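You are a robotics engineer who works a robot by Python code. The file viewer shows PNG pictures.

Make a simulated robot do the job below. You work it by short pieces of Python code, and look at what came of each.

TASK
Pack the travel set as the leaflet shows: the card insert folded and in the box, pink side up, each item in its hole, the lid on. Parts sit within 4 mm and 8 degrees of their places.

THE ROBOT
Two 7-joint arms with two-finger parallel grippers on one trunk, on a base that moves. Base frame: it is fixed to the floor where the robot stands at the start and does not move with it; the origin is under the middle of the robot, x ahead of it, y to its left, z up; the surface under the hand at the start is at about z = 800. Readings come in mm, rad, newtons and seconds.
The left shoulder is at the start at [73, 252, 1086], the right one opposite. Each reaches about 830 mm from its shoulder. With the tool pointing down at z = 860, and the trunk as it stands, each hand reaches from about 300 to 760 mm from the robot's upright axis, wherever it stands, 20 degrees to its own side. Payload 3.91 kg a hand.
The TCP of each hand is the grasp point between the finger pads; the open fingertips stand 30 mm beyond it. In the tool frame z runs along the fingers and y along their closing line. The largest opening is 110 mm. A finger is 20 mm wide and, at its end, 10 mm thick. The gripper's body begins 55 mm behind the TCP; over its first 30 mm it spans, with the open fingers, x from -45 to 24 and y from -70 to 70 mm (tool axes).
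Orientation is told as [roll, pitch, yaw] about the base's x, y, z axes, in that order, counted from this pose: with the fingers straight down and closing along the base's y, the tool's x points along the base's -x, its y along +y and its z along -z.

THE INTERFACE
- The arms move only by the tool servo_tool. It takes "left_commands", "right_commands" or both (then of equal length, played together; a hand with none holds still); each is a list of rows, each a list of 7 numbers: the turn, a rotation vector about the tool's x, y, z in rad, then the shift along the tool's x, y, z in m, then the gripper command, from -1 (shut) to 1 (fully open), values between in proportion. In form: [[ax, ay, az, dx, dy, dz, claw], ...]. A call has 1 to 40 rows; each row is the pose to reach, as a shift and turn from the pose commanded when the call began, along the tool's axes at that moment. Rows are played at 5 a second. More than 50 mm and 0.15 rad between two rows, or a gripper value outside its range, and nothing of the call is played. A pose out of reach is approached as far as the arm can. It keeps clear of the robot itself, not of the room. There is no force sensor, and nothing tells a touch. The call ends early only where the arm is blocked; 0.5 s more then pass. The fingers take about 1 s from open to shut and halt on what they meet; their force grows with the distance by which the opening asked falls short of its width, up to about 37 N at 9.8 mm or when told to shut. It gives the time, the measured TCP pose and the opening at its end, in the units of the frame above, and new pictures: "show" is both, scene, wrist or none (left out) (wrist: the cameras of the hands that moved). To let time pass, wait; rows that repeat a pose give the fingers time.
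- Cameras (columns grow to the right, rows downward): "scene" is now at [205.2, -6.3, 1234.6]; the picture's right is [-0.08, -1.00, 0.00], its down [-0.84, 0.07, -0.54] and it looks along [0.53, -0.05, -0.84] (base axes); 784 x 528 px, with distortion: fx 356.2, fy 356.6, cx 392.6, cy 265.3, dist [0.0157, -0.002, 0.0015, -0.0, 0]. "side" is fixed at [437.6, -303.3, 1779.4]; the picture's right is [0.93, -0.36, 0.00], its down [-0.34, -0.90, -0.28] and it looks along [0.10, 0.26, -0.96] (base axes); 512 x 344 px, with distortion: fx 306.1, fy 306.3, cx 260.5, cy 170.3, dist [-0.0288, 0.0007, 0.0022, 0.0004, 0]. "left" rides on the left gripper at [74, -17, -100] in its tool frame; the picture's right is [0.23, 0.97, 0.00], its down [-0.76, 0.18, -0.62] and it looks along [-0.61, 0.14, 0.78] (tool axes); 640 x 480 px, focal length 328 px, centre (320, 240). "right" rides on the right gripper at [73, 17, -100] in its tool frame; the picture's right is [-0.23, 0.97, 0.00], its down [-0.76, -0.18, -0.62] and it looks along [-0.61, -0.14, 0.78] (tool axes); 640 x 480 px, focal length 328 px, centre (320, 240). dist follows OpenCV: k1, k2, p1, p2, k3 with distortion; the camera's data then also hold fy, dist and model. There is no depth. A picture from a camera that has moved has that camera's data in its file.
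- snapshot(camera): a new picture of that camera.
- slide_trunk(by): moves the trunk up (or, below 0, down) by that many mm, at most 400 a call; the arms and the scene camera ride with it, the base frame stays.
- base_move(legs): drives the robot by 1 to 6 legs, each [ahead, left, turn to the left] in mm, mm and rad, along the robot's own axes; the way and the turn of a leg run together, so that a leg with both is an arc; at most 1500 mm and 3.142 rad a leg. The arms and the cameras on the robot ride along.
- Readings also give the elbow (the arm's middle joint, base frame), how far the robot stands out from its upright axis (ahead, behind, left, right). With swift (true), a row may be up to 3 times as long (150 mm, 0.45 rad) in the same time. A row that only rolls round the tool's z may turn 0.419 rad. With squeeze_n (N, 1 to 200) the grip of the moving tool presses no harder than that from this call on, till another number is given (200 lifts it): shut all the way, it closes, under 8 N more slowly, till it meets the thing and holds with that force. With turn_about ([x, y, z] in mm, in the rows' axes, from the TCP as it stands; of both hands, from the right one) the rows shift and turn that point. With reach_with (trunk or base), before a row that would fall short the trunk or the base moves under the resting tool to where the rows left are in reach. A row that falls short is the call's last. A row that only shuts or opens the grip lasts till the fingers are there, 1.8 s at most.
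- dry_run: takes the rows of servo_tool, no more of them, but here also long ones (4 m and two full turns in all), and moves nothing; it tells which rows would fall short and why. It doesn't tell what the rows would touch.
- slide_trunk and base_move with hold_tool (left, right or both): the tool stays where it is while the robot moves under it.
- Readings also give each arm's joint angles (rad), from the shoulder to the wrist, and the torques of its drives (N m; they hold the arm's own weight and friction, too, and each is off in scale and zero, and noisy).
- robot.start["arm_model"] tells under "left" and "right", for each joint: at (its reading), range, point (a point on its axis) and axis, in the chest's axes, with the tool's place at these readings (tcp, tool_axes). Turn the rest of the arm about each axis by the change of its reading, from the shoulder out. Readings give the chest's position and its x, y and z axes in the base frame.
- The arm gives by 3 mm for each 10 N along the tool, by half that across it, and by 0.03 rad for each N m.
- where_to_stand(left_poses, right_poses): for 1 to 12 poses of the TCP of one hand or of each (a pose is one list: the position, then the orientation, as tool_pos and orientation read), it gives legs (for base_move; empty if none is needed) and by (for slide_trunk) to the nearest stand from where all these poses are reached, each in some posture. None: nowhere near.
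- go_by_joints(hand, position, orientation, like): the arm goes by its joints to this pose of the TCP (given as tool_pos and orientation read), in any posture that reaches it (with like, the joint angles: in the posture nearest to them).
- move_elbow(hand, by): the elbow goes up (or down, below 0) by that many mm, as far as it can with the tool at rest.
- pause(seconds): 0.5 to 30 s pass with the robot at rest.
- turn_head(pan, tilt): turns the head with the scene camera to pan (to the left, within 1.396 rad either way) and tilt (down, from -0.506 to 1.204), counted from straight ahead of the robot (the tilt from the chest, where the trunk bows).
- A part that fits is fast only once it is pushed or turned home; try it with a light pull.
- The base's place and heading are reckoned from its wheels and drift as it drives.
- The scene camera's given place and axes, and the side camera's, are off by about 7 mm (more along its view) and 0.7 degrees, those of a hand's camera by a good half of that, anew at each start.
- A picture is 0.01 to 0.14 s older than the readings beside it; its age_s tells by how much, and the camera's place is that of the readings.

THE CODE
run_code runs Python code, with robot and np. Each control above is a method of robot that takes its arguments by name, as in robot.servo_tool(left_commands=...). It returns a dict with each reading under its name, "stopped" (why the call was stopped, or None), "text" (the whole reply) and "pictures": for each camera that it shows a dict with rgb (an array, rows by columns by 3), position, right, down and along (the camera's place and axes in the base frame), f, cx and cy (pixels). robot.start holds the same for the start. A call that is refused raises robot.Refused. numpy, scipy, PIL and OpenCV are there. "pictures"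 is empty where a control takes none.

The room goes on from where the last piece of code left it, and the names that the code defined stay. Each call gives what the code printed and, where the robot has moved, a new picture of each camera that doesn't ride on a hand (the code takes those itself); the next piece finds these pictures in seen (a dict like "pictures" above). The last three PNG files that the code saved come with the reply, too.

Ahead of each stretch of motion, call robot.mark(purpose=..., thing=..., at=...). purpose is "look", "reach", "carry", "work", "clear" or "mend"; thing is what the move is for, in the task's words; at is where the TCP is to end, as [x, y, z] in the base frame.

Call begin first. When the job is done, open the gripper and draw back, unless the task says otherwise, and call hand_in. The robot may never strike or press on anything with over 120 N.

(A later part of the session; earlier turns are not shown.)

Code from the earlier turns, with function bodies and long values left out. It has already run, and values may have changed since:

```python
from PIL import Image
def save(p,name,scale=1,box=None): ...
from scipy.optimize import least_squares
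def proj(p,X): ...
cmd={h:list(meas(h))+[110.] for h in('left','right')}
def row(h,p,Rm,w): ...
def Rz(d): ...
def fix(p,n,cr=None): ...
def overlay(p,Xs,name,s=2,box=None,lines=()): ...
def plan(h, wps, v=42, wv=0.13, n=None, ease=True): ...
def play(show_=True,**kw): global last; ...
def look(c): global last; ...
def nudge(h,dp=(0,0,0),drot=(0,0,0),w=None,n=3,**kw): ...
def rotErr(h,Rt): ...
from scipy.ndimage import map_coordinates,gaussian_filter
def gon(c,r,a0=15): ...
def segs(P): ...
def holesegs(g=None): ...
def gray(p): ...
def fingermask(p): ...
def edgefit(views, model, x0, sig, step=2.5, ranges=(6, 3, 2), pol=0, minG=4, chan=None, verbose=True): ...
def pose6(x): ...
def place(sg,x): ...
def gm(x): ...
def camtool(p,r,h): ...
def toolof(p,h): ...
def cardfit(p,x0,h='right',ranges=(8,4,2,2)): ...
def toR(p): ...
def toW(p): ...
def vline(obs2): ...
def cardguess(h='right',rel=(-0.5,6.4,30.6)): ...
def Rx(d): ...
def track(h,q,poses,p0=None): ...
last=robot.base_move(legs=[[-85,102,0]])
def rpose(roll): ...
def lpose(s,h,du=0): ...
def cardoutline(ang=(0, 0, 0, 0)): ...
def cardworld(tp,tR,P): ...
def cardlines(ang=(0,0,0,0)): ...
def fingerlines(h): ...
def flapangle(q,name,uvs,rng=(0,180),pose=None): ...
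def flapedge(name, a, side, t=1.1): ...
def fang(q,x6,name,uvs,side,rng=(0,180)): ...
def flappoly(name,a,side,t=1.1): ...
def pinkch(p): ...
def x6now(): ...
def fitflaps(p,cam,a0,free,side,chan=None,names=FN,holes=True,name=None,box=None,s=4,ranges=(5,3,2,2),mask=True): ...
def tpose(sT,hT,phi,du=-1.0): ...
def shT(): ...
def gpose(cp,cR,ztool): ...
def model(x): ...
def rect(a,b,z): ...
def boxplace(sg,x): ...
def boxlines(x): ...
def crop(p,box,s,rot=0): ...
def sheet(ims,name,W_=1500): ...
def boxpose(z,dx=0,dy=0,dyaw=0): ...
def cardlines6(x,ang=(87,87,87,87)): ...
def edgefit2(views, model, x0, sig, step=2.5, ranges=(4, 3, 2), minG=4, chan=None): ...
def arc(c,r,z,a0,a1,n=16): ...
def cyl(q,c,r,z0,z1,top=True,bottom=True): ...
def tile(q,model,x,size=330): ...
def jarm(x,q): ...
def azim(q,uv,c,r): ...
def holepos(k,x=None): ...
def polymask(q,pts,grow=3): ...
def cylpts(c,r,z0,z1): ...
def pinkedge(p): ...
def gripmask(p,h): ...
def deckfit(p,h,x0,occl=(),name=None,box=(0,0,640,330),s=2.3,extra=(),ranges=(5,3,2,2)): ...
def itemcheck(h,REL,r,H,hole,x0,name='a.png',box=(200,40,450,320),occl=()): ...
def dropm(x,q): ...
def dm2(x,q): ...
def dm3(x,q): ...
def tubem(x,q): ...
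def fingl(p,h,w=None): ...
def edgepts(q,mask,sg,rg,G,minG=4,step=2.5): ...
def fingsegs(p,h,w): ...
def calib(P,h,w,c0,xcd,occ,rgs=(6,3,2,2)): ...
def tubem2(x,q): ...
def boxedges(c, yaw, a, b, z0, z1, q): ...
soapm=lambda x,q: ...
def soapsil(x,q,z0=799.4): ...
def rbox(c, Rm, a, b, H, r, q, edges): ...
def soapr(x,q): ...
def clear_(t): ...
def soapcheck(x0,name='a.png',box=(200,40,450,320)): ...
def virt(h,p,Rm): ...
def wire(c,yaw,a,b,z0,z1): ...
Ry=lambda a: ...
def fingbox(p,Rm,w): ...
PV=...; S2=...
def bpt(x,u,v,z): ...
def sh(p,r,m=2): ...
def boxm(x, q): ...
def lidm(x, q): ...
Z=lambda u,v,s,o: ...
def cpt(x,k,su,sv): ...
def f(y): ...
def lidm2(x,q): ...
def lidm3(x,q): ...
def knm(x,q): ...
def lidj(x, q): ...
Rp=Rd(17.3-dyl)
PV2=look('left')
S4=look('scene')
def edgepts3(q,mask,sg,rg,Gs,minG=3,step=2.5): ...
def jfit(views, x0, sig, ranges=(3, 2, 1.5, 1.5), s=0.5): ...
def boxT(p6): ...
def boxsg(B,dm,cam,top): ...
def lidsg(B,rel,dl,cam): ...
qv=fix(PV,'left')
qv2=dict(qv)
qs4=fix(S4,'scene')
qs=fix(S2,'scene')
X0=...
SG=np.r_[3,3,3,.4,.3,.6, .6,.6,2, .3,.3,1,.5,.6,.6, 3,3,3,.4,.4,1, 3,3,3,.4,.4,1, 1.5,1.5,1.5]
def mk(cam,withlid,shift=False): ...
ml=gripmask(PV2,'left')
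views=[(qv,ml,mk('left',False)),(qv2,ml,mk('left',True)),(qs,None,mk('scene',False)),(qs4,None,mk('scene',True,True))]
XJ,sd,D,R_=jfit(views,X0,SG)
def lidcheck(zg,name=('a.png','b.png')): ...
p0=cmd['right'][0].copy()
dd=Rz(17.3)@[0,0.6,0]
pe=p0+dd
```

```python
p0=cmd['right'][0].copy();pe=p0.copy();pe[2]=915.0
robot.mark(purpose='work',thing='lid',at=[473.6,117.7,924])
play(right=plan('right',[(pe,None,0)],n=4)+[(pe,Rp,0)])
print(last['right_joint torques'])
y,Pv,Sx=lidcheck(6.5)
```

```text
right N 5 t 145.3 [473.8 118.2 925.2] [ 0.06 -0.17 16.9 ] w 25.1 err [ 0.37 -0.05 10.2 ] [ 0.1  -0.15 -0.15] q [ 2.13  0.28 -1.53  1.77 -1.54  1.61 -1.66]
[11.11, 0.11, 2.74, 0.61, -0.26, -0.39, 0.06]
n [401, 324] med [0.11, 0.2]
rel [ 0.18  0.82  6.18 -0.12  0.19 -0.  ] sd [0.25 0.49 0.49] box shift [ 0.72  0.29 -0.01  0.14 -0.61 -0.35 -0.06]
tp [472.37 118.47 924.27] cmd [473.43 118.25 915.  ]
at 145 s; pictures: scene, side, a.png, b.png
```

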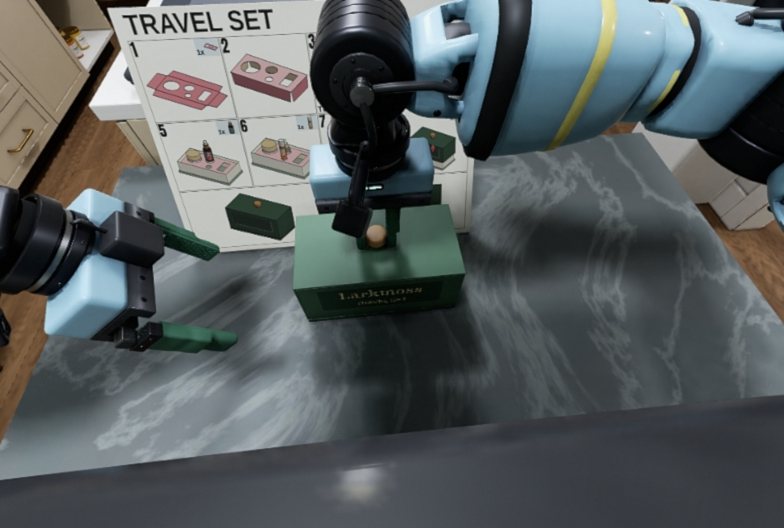

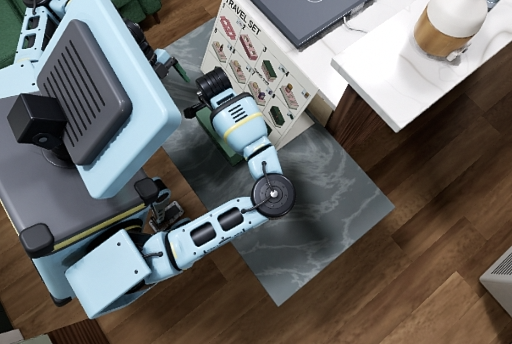

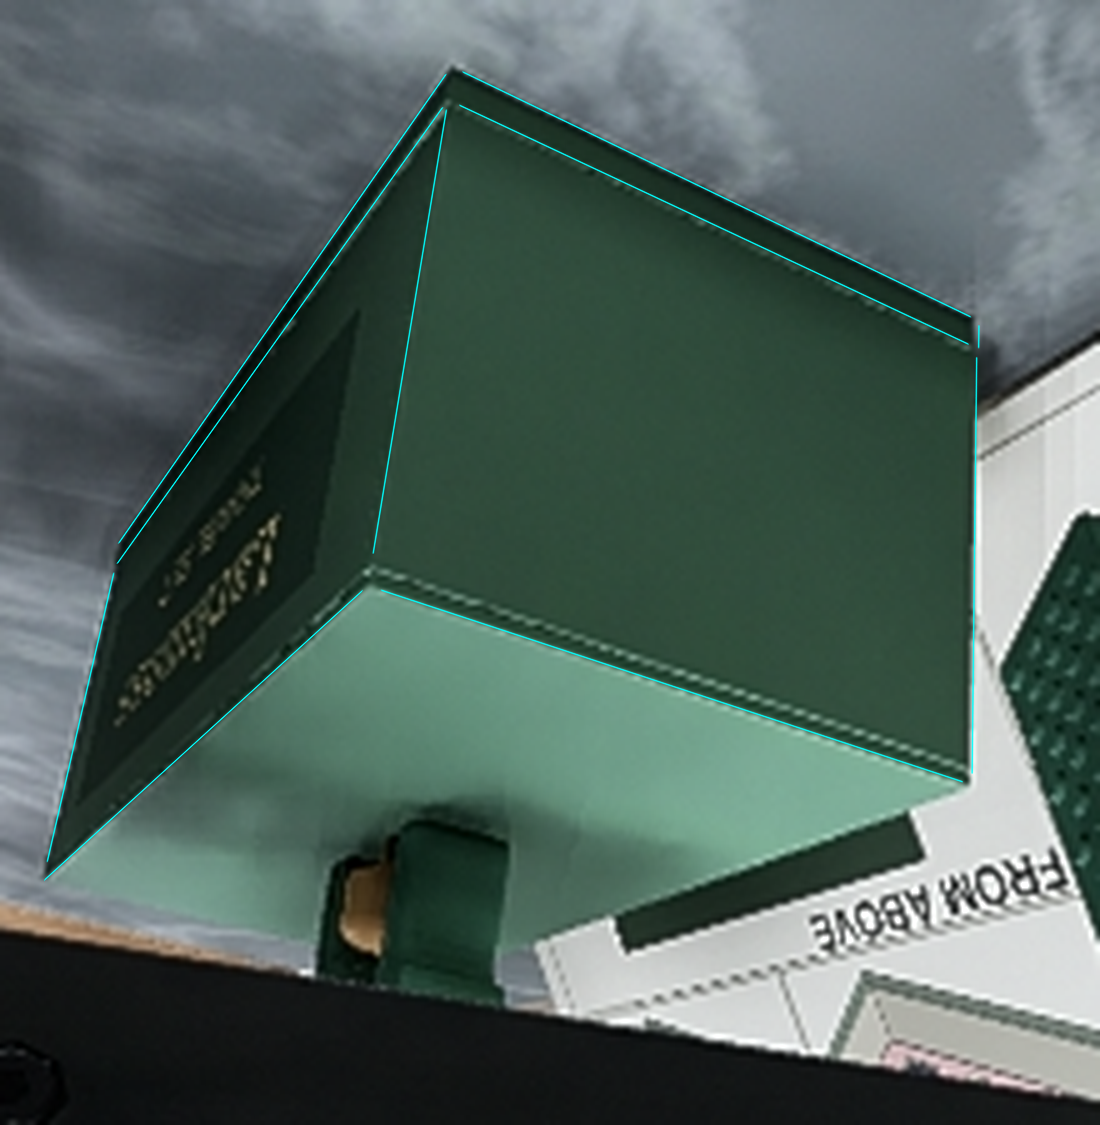

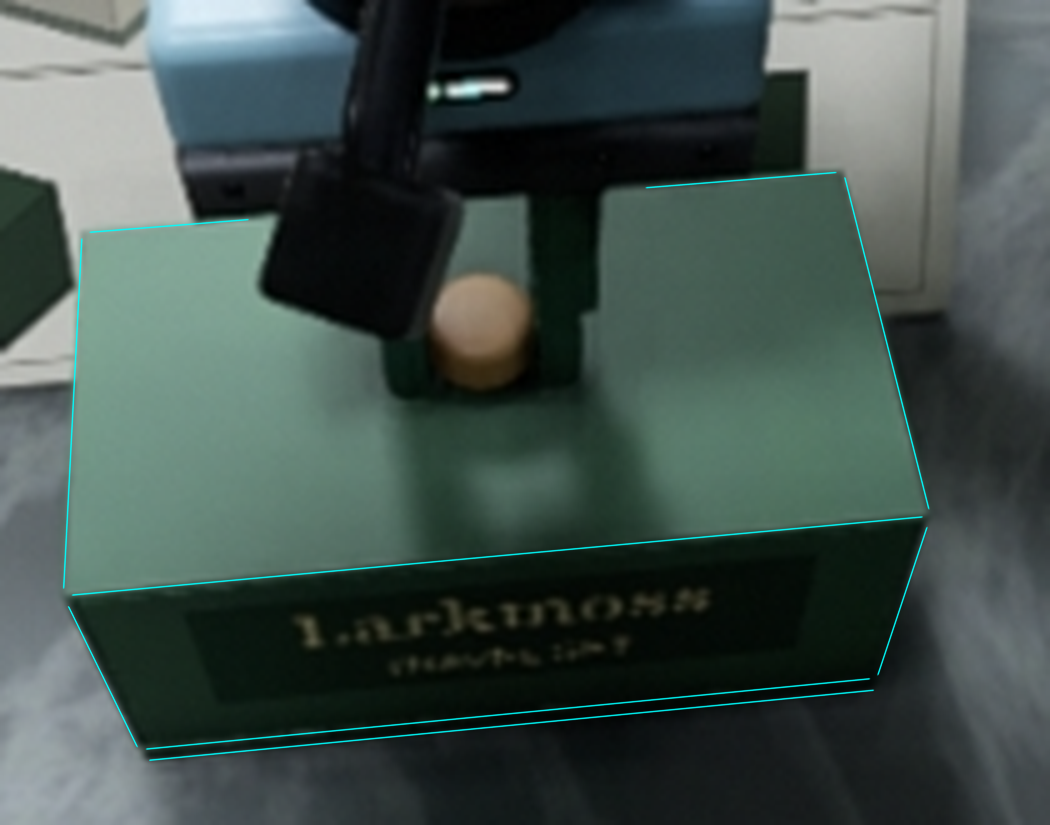

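```python
pe=cmd['right'][0].copy();pe[2]=928.0
robot.mark(purpose='work',thing='lid',at=pe.tolist())
play(right=plan('right',[(pe,None,0)],n=5))
print(last['right_joint torques'])
Pv2=look('left');Sx2=look('scene')
a=np.array(Image.fromarray(Pv['rgb']).crop((225,95,425,215)).resize((1000,600),Image.LANCZOS));b=np.array(Image.fromarray(Pv2['rgb']).crop((225,95,425,215)).resize((1000,600),Image.LANCZOS))
Image.fromarray(np.r_[a,b]).save('a.png');save(Sx2,'b.png',5,(280,190,490,335))
```

```text
right N 5 t 146.5 [473.8 119.8 926.5] [ 0.17  0.06 16.96] w 25.1 err [ 0.37  1.55 -1.5 ] [ 0.15  0.11 -0.09] q [ 2.13  0.28 -1.52  1.77 -1.53  1.61 -1.66]
[18.26, 1.29, 10.13, 0.49, -0.05, 0.12, 0.02]
at 147 s; pictures: scene, side, a.png, b.png
```

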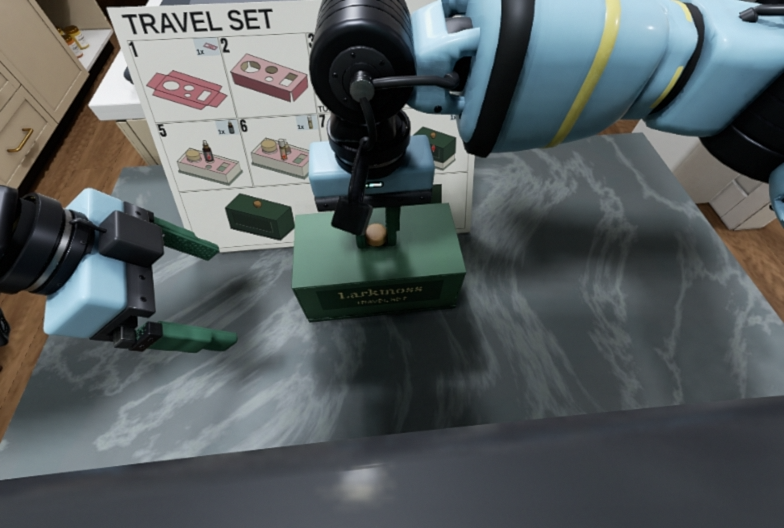

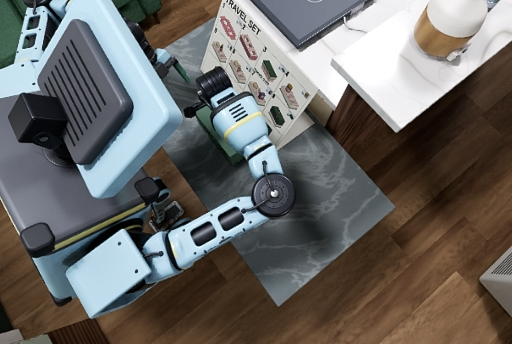

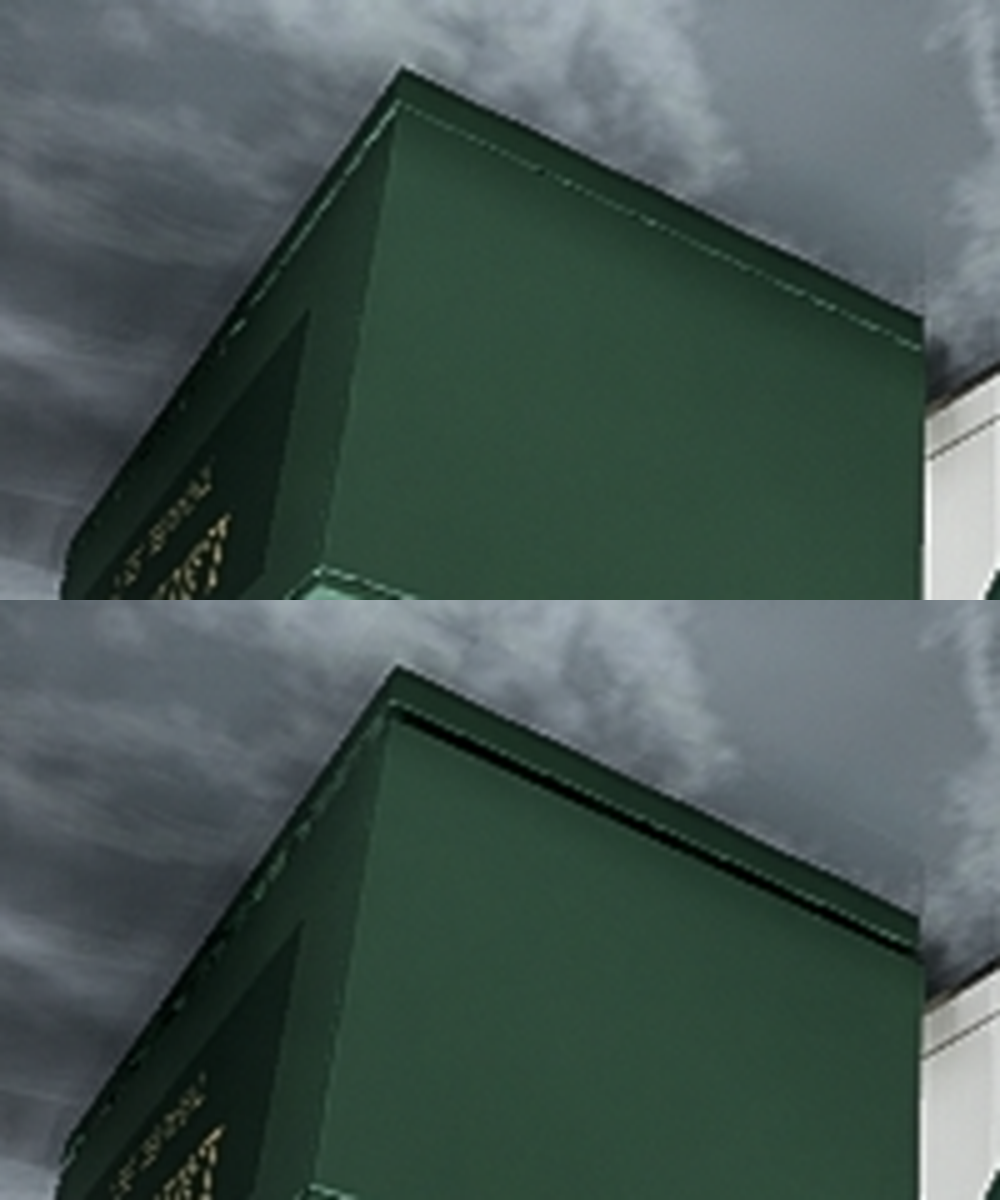

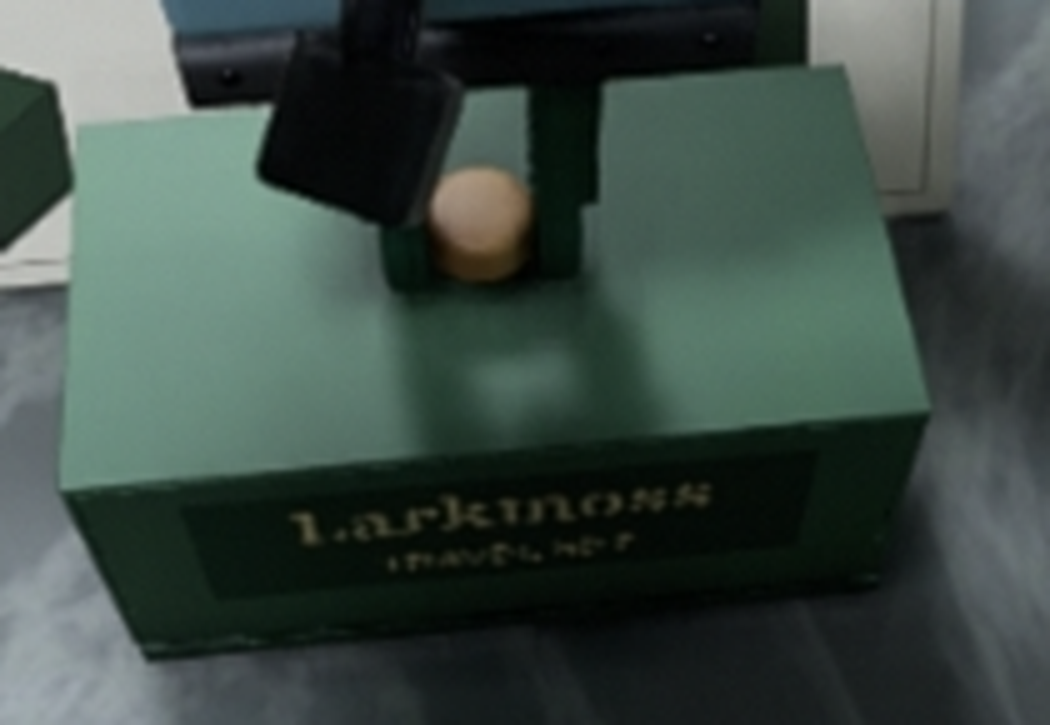

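```python
p0=cmd['right'][0].copy();p0[:2]+=Rz(17.3)[:2,:2]@[0,-.4];pe=p0.copy();pe[2]=913.0
robot.mark(purpose='work',thing='lid',at=[473.6,117.7,924])
play(right=plan('right',[(pe,None,0)],n=5)+[(pe,Rp,0)])
print(last['right_joint torques'])
pu=p0.copy();pu[2]=924.0
endR=toW([420,-130,1010]);endL=toW([375,235,975])
old=cmd['right'];tr1=plan('right',[(pu,None,0)],n=3)+[(pu,Rp,38),(pu,Rp,46)]
cmd['right']=list(tr1[-1]);tr2=plan('right',[(pu+[0,0,30],None,52),(pu+Rz(17)@[-6,-22,62],None,62),(endR,None,75)],v=35);cmd['right']=old
trL=[tuple(cmd['left'])]*len(tr1)+plan('left',[(endL,None,None)],n=len(tr2))
txt=robot.dry_run(right_commands=[row('right',*t) for t in tr1+tr2],left_commands=[row('left',*t) for t in trL])['text'];print(txt)
if 'every row' in txt:
    robot.mark(purpose='clear',thing='lid',at=endR.tolist())
    play(right=tr1+tr2,left=trL)
    PF=look('left');SF=look('scene');RF=look('right')
    save(PF,'a.png',5,(225,90,445,300));save(SF,'b.png',5,(280,190,490,335));save(RF,'c.png',1.6)
```

```text
right N 6 t 147.8 [471.8 117.7 924.8] [ 0.29 -0.23 17.02] w 25.1 err [-1.75 -0.17 11.8 ] [ 0.34 -0.14 -0.03] q [ 2.12  0.28 -1.53  1.77 -1.54  1.61 -1.66]
[9.85, 1.62, 1.31, 0.05, -0.6, -0.1, 0.02]
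every row is in reach
left N 12 t 151.1 [325.4 331.  975.8] [  0.11 -29.85 -55.75] w 103.5 err [-0.51 -0.17  0.8 ] [0.18 0.   0.31] q [ 1.96  1.36 -1.2   2.4   1.83 -1.23 -0.23]
right N 12 t 151.1 [ 476.6   -4.3 1009.5] [ 0.06  0.23 17.07] w 74.1 err [ 0.94  0.42 -0.5 ] [-0.01  0.24  0.02] q [ 2.28  0.63 -1.41  2.04 -1.32  1.74 -1.71]
at 151 s; pictures: scene, side, a.png, b.png, c.png
```

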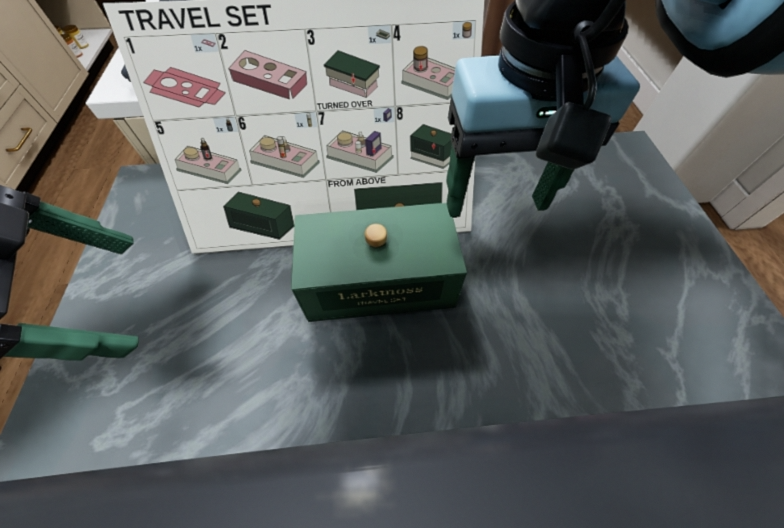

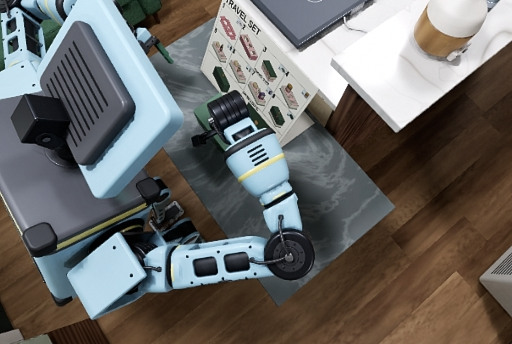

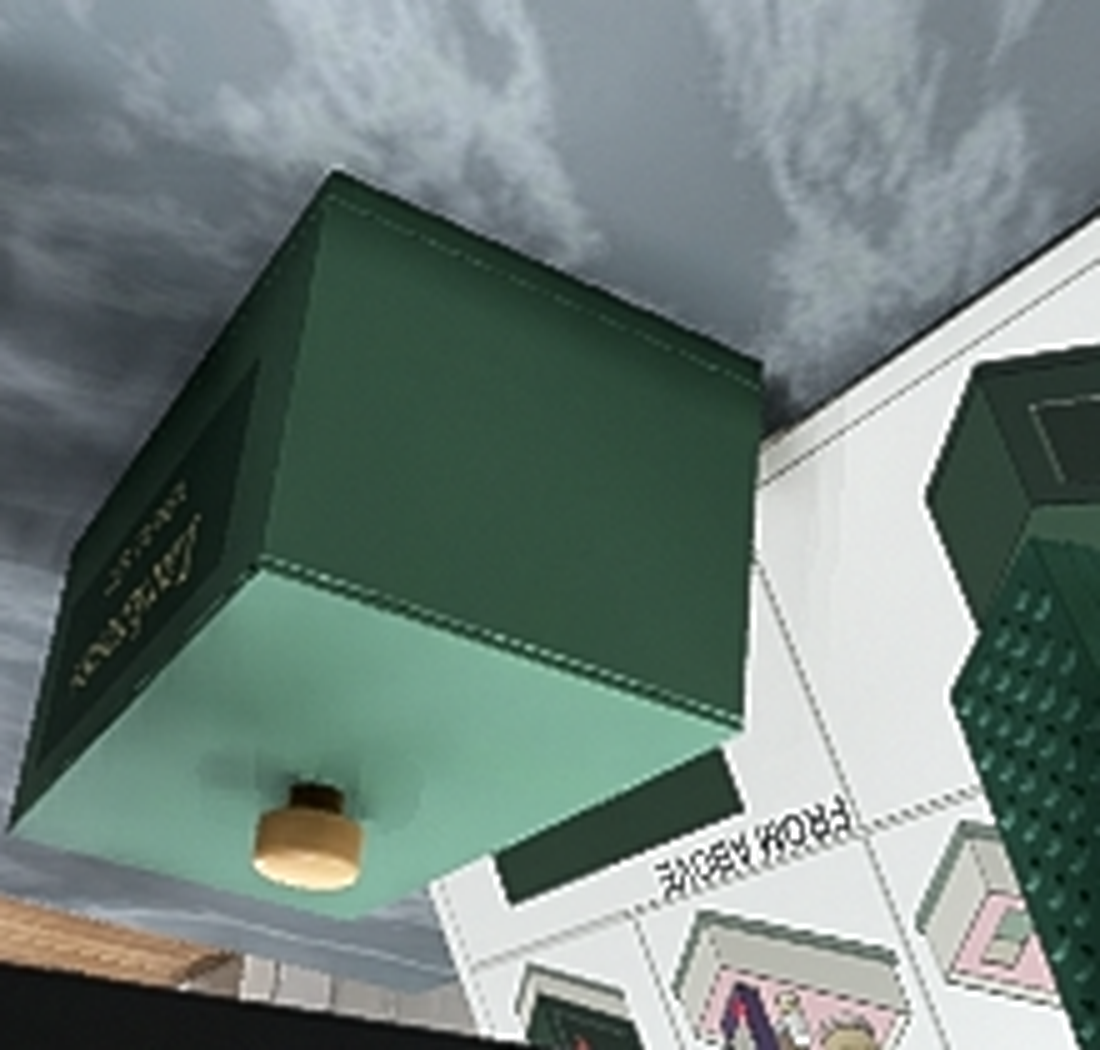

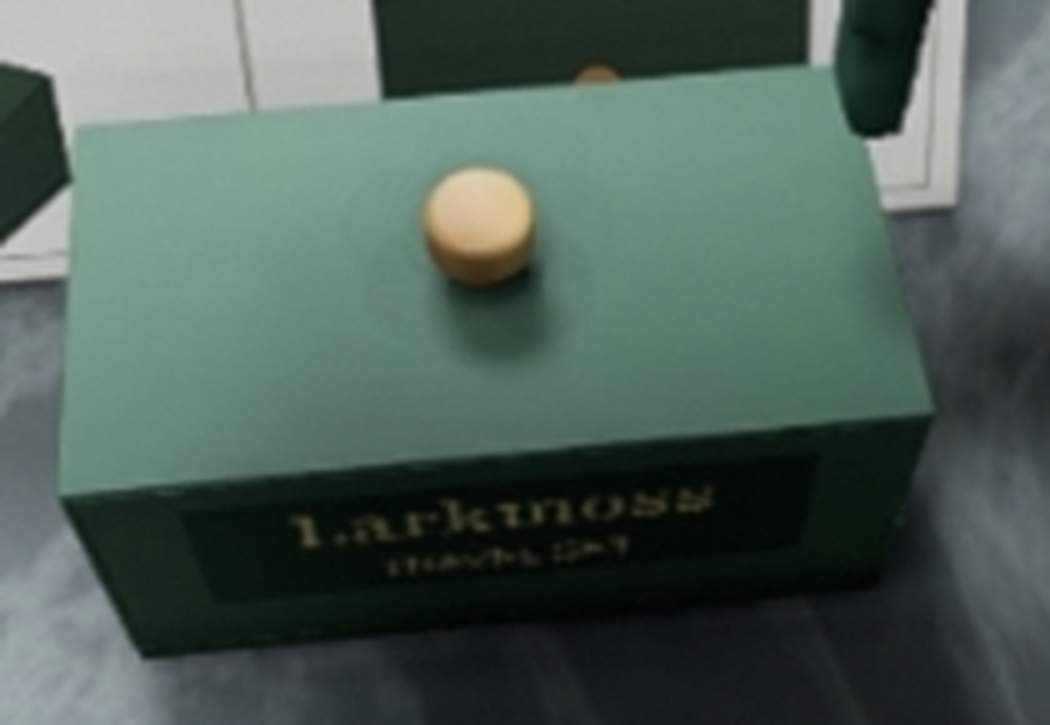

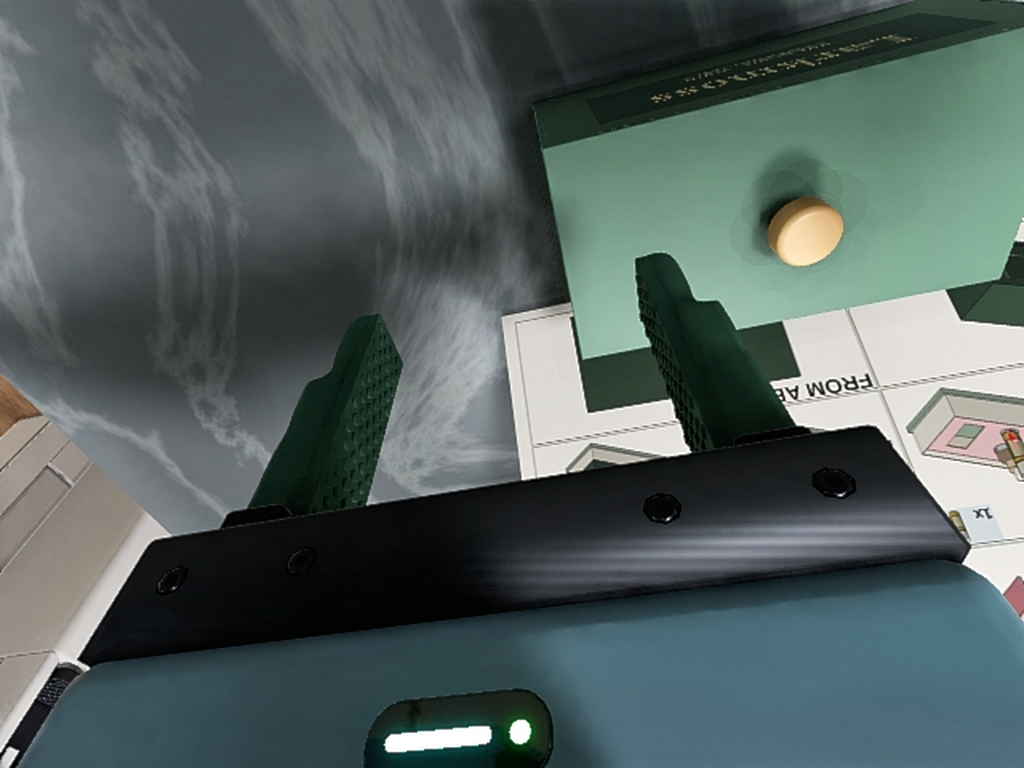

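Request:
hand_in()

```text
Handed in.
```

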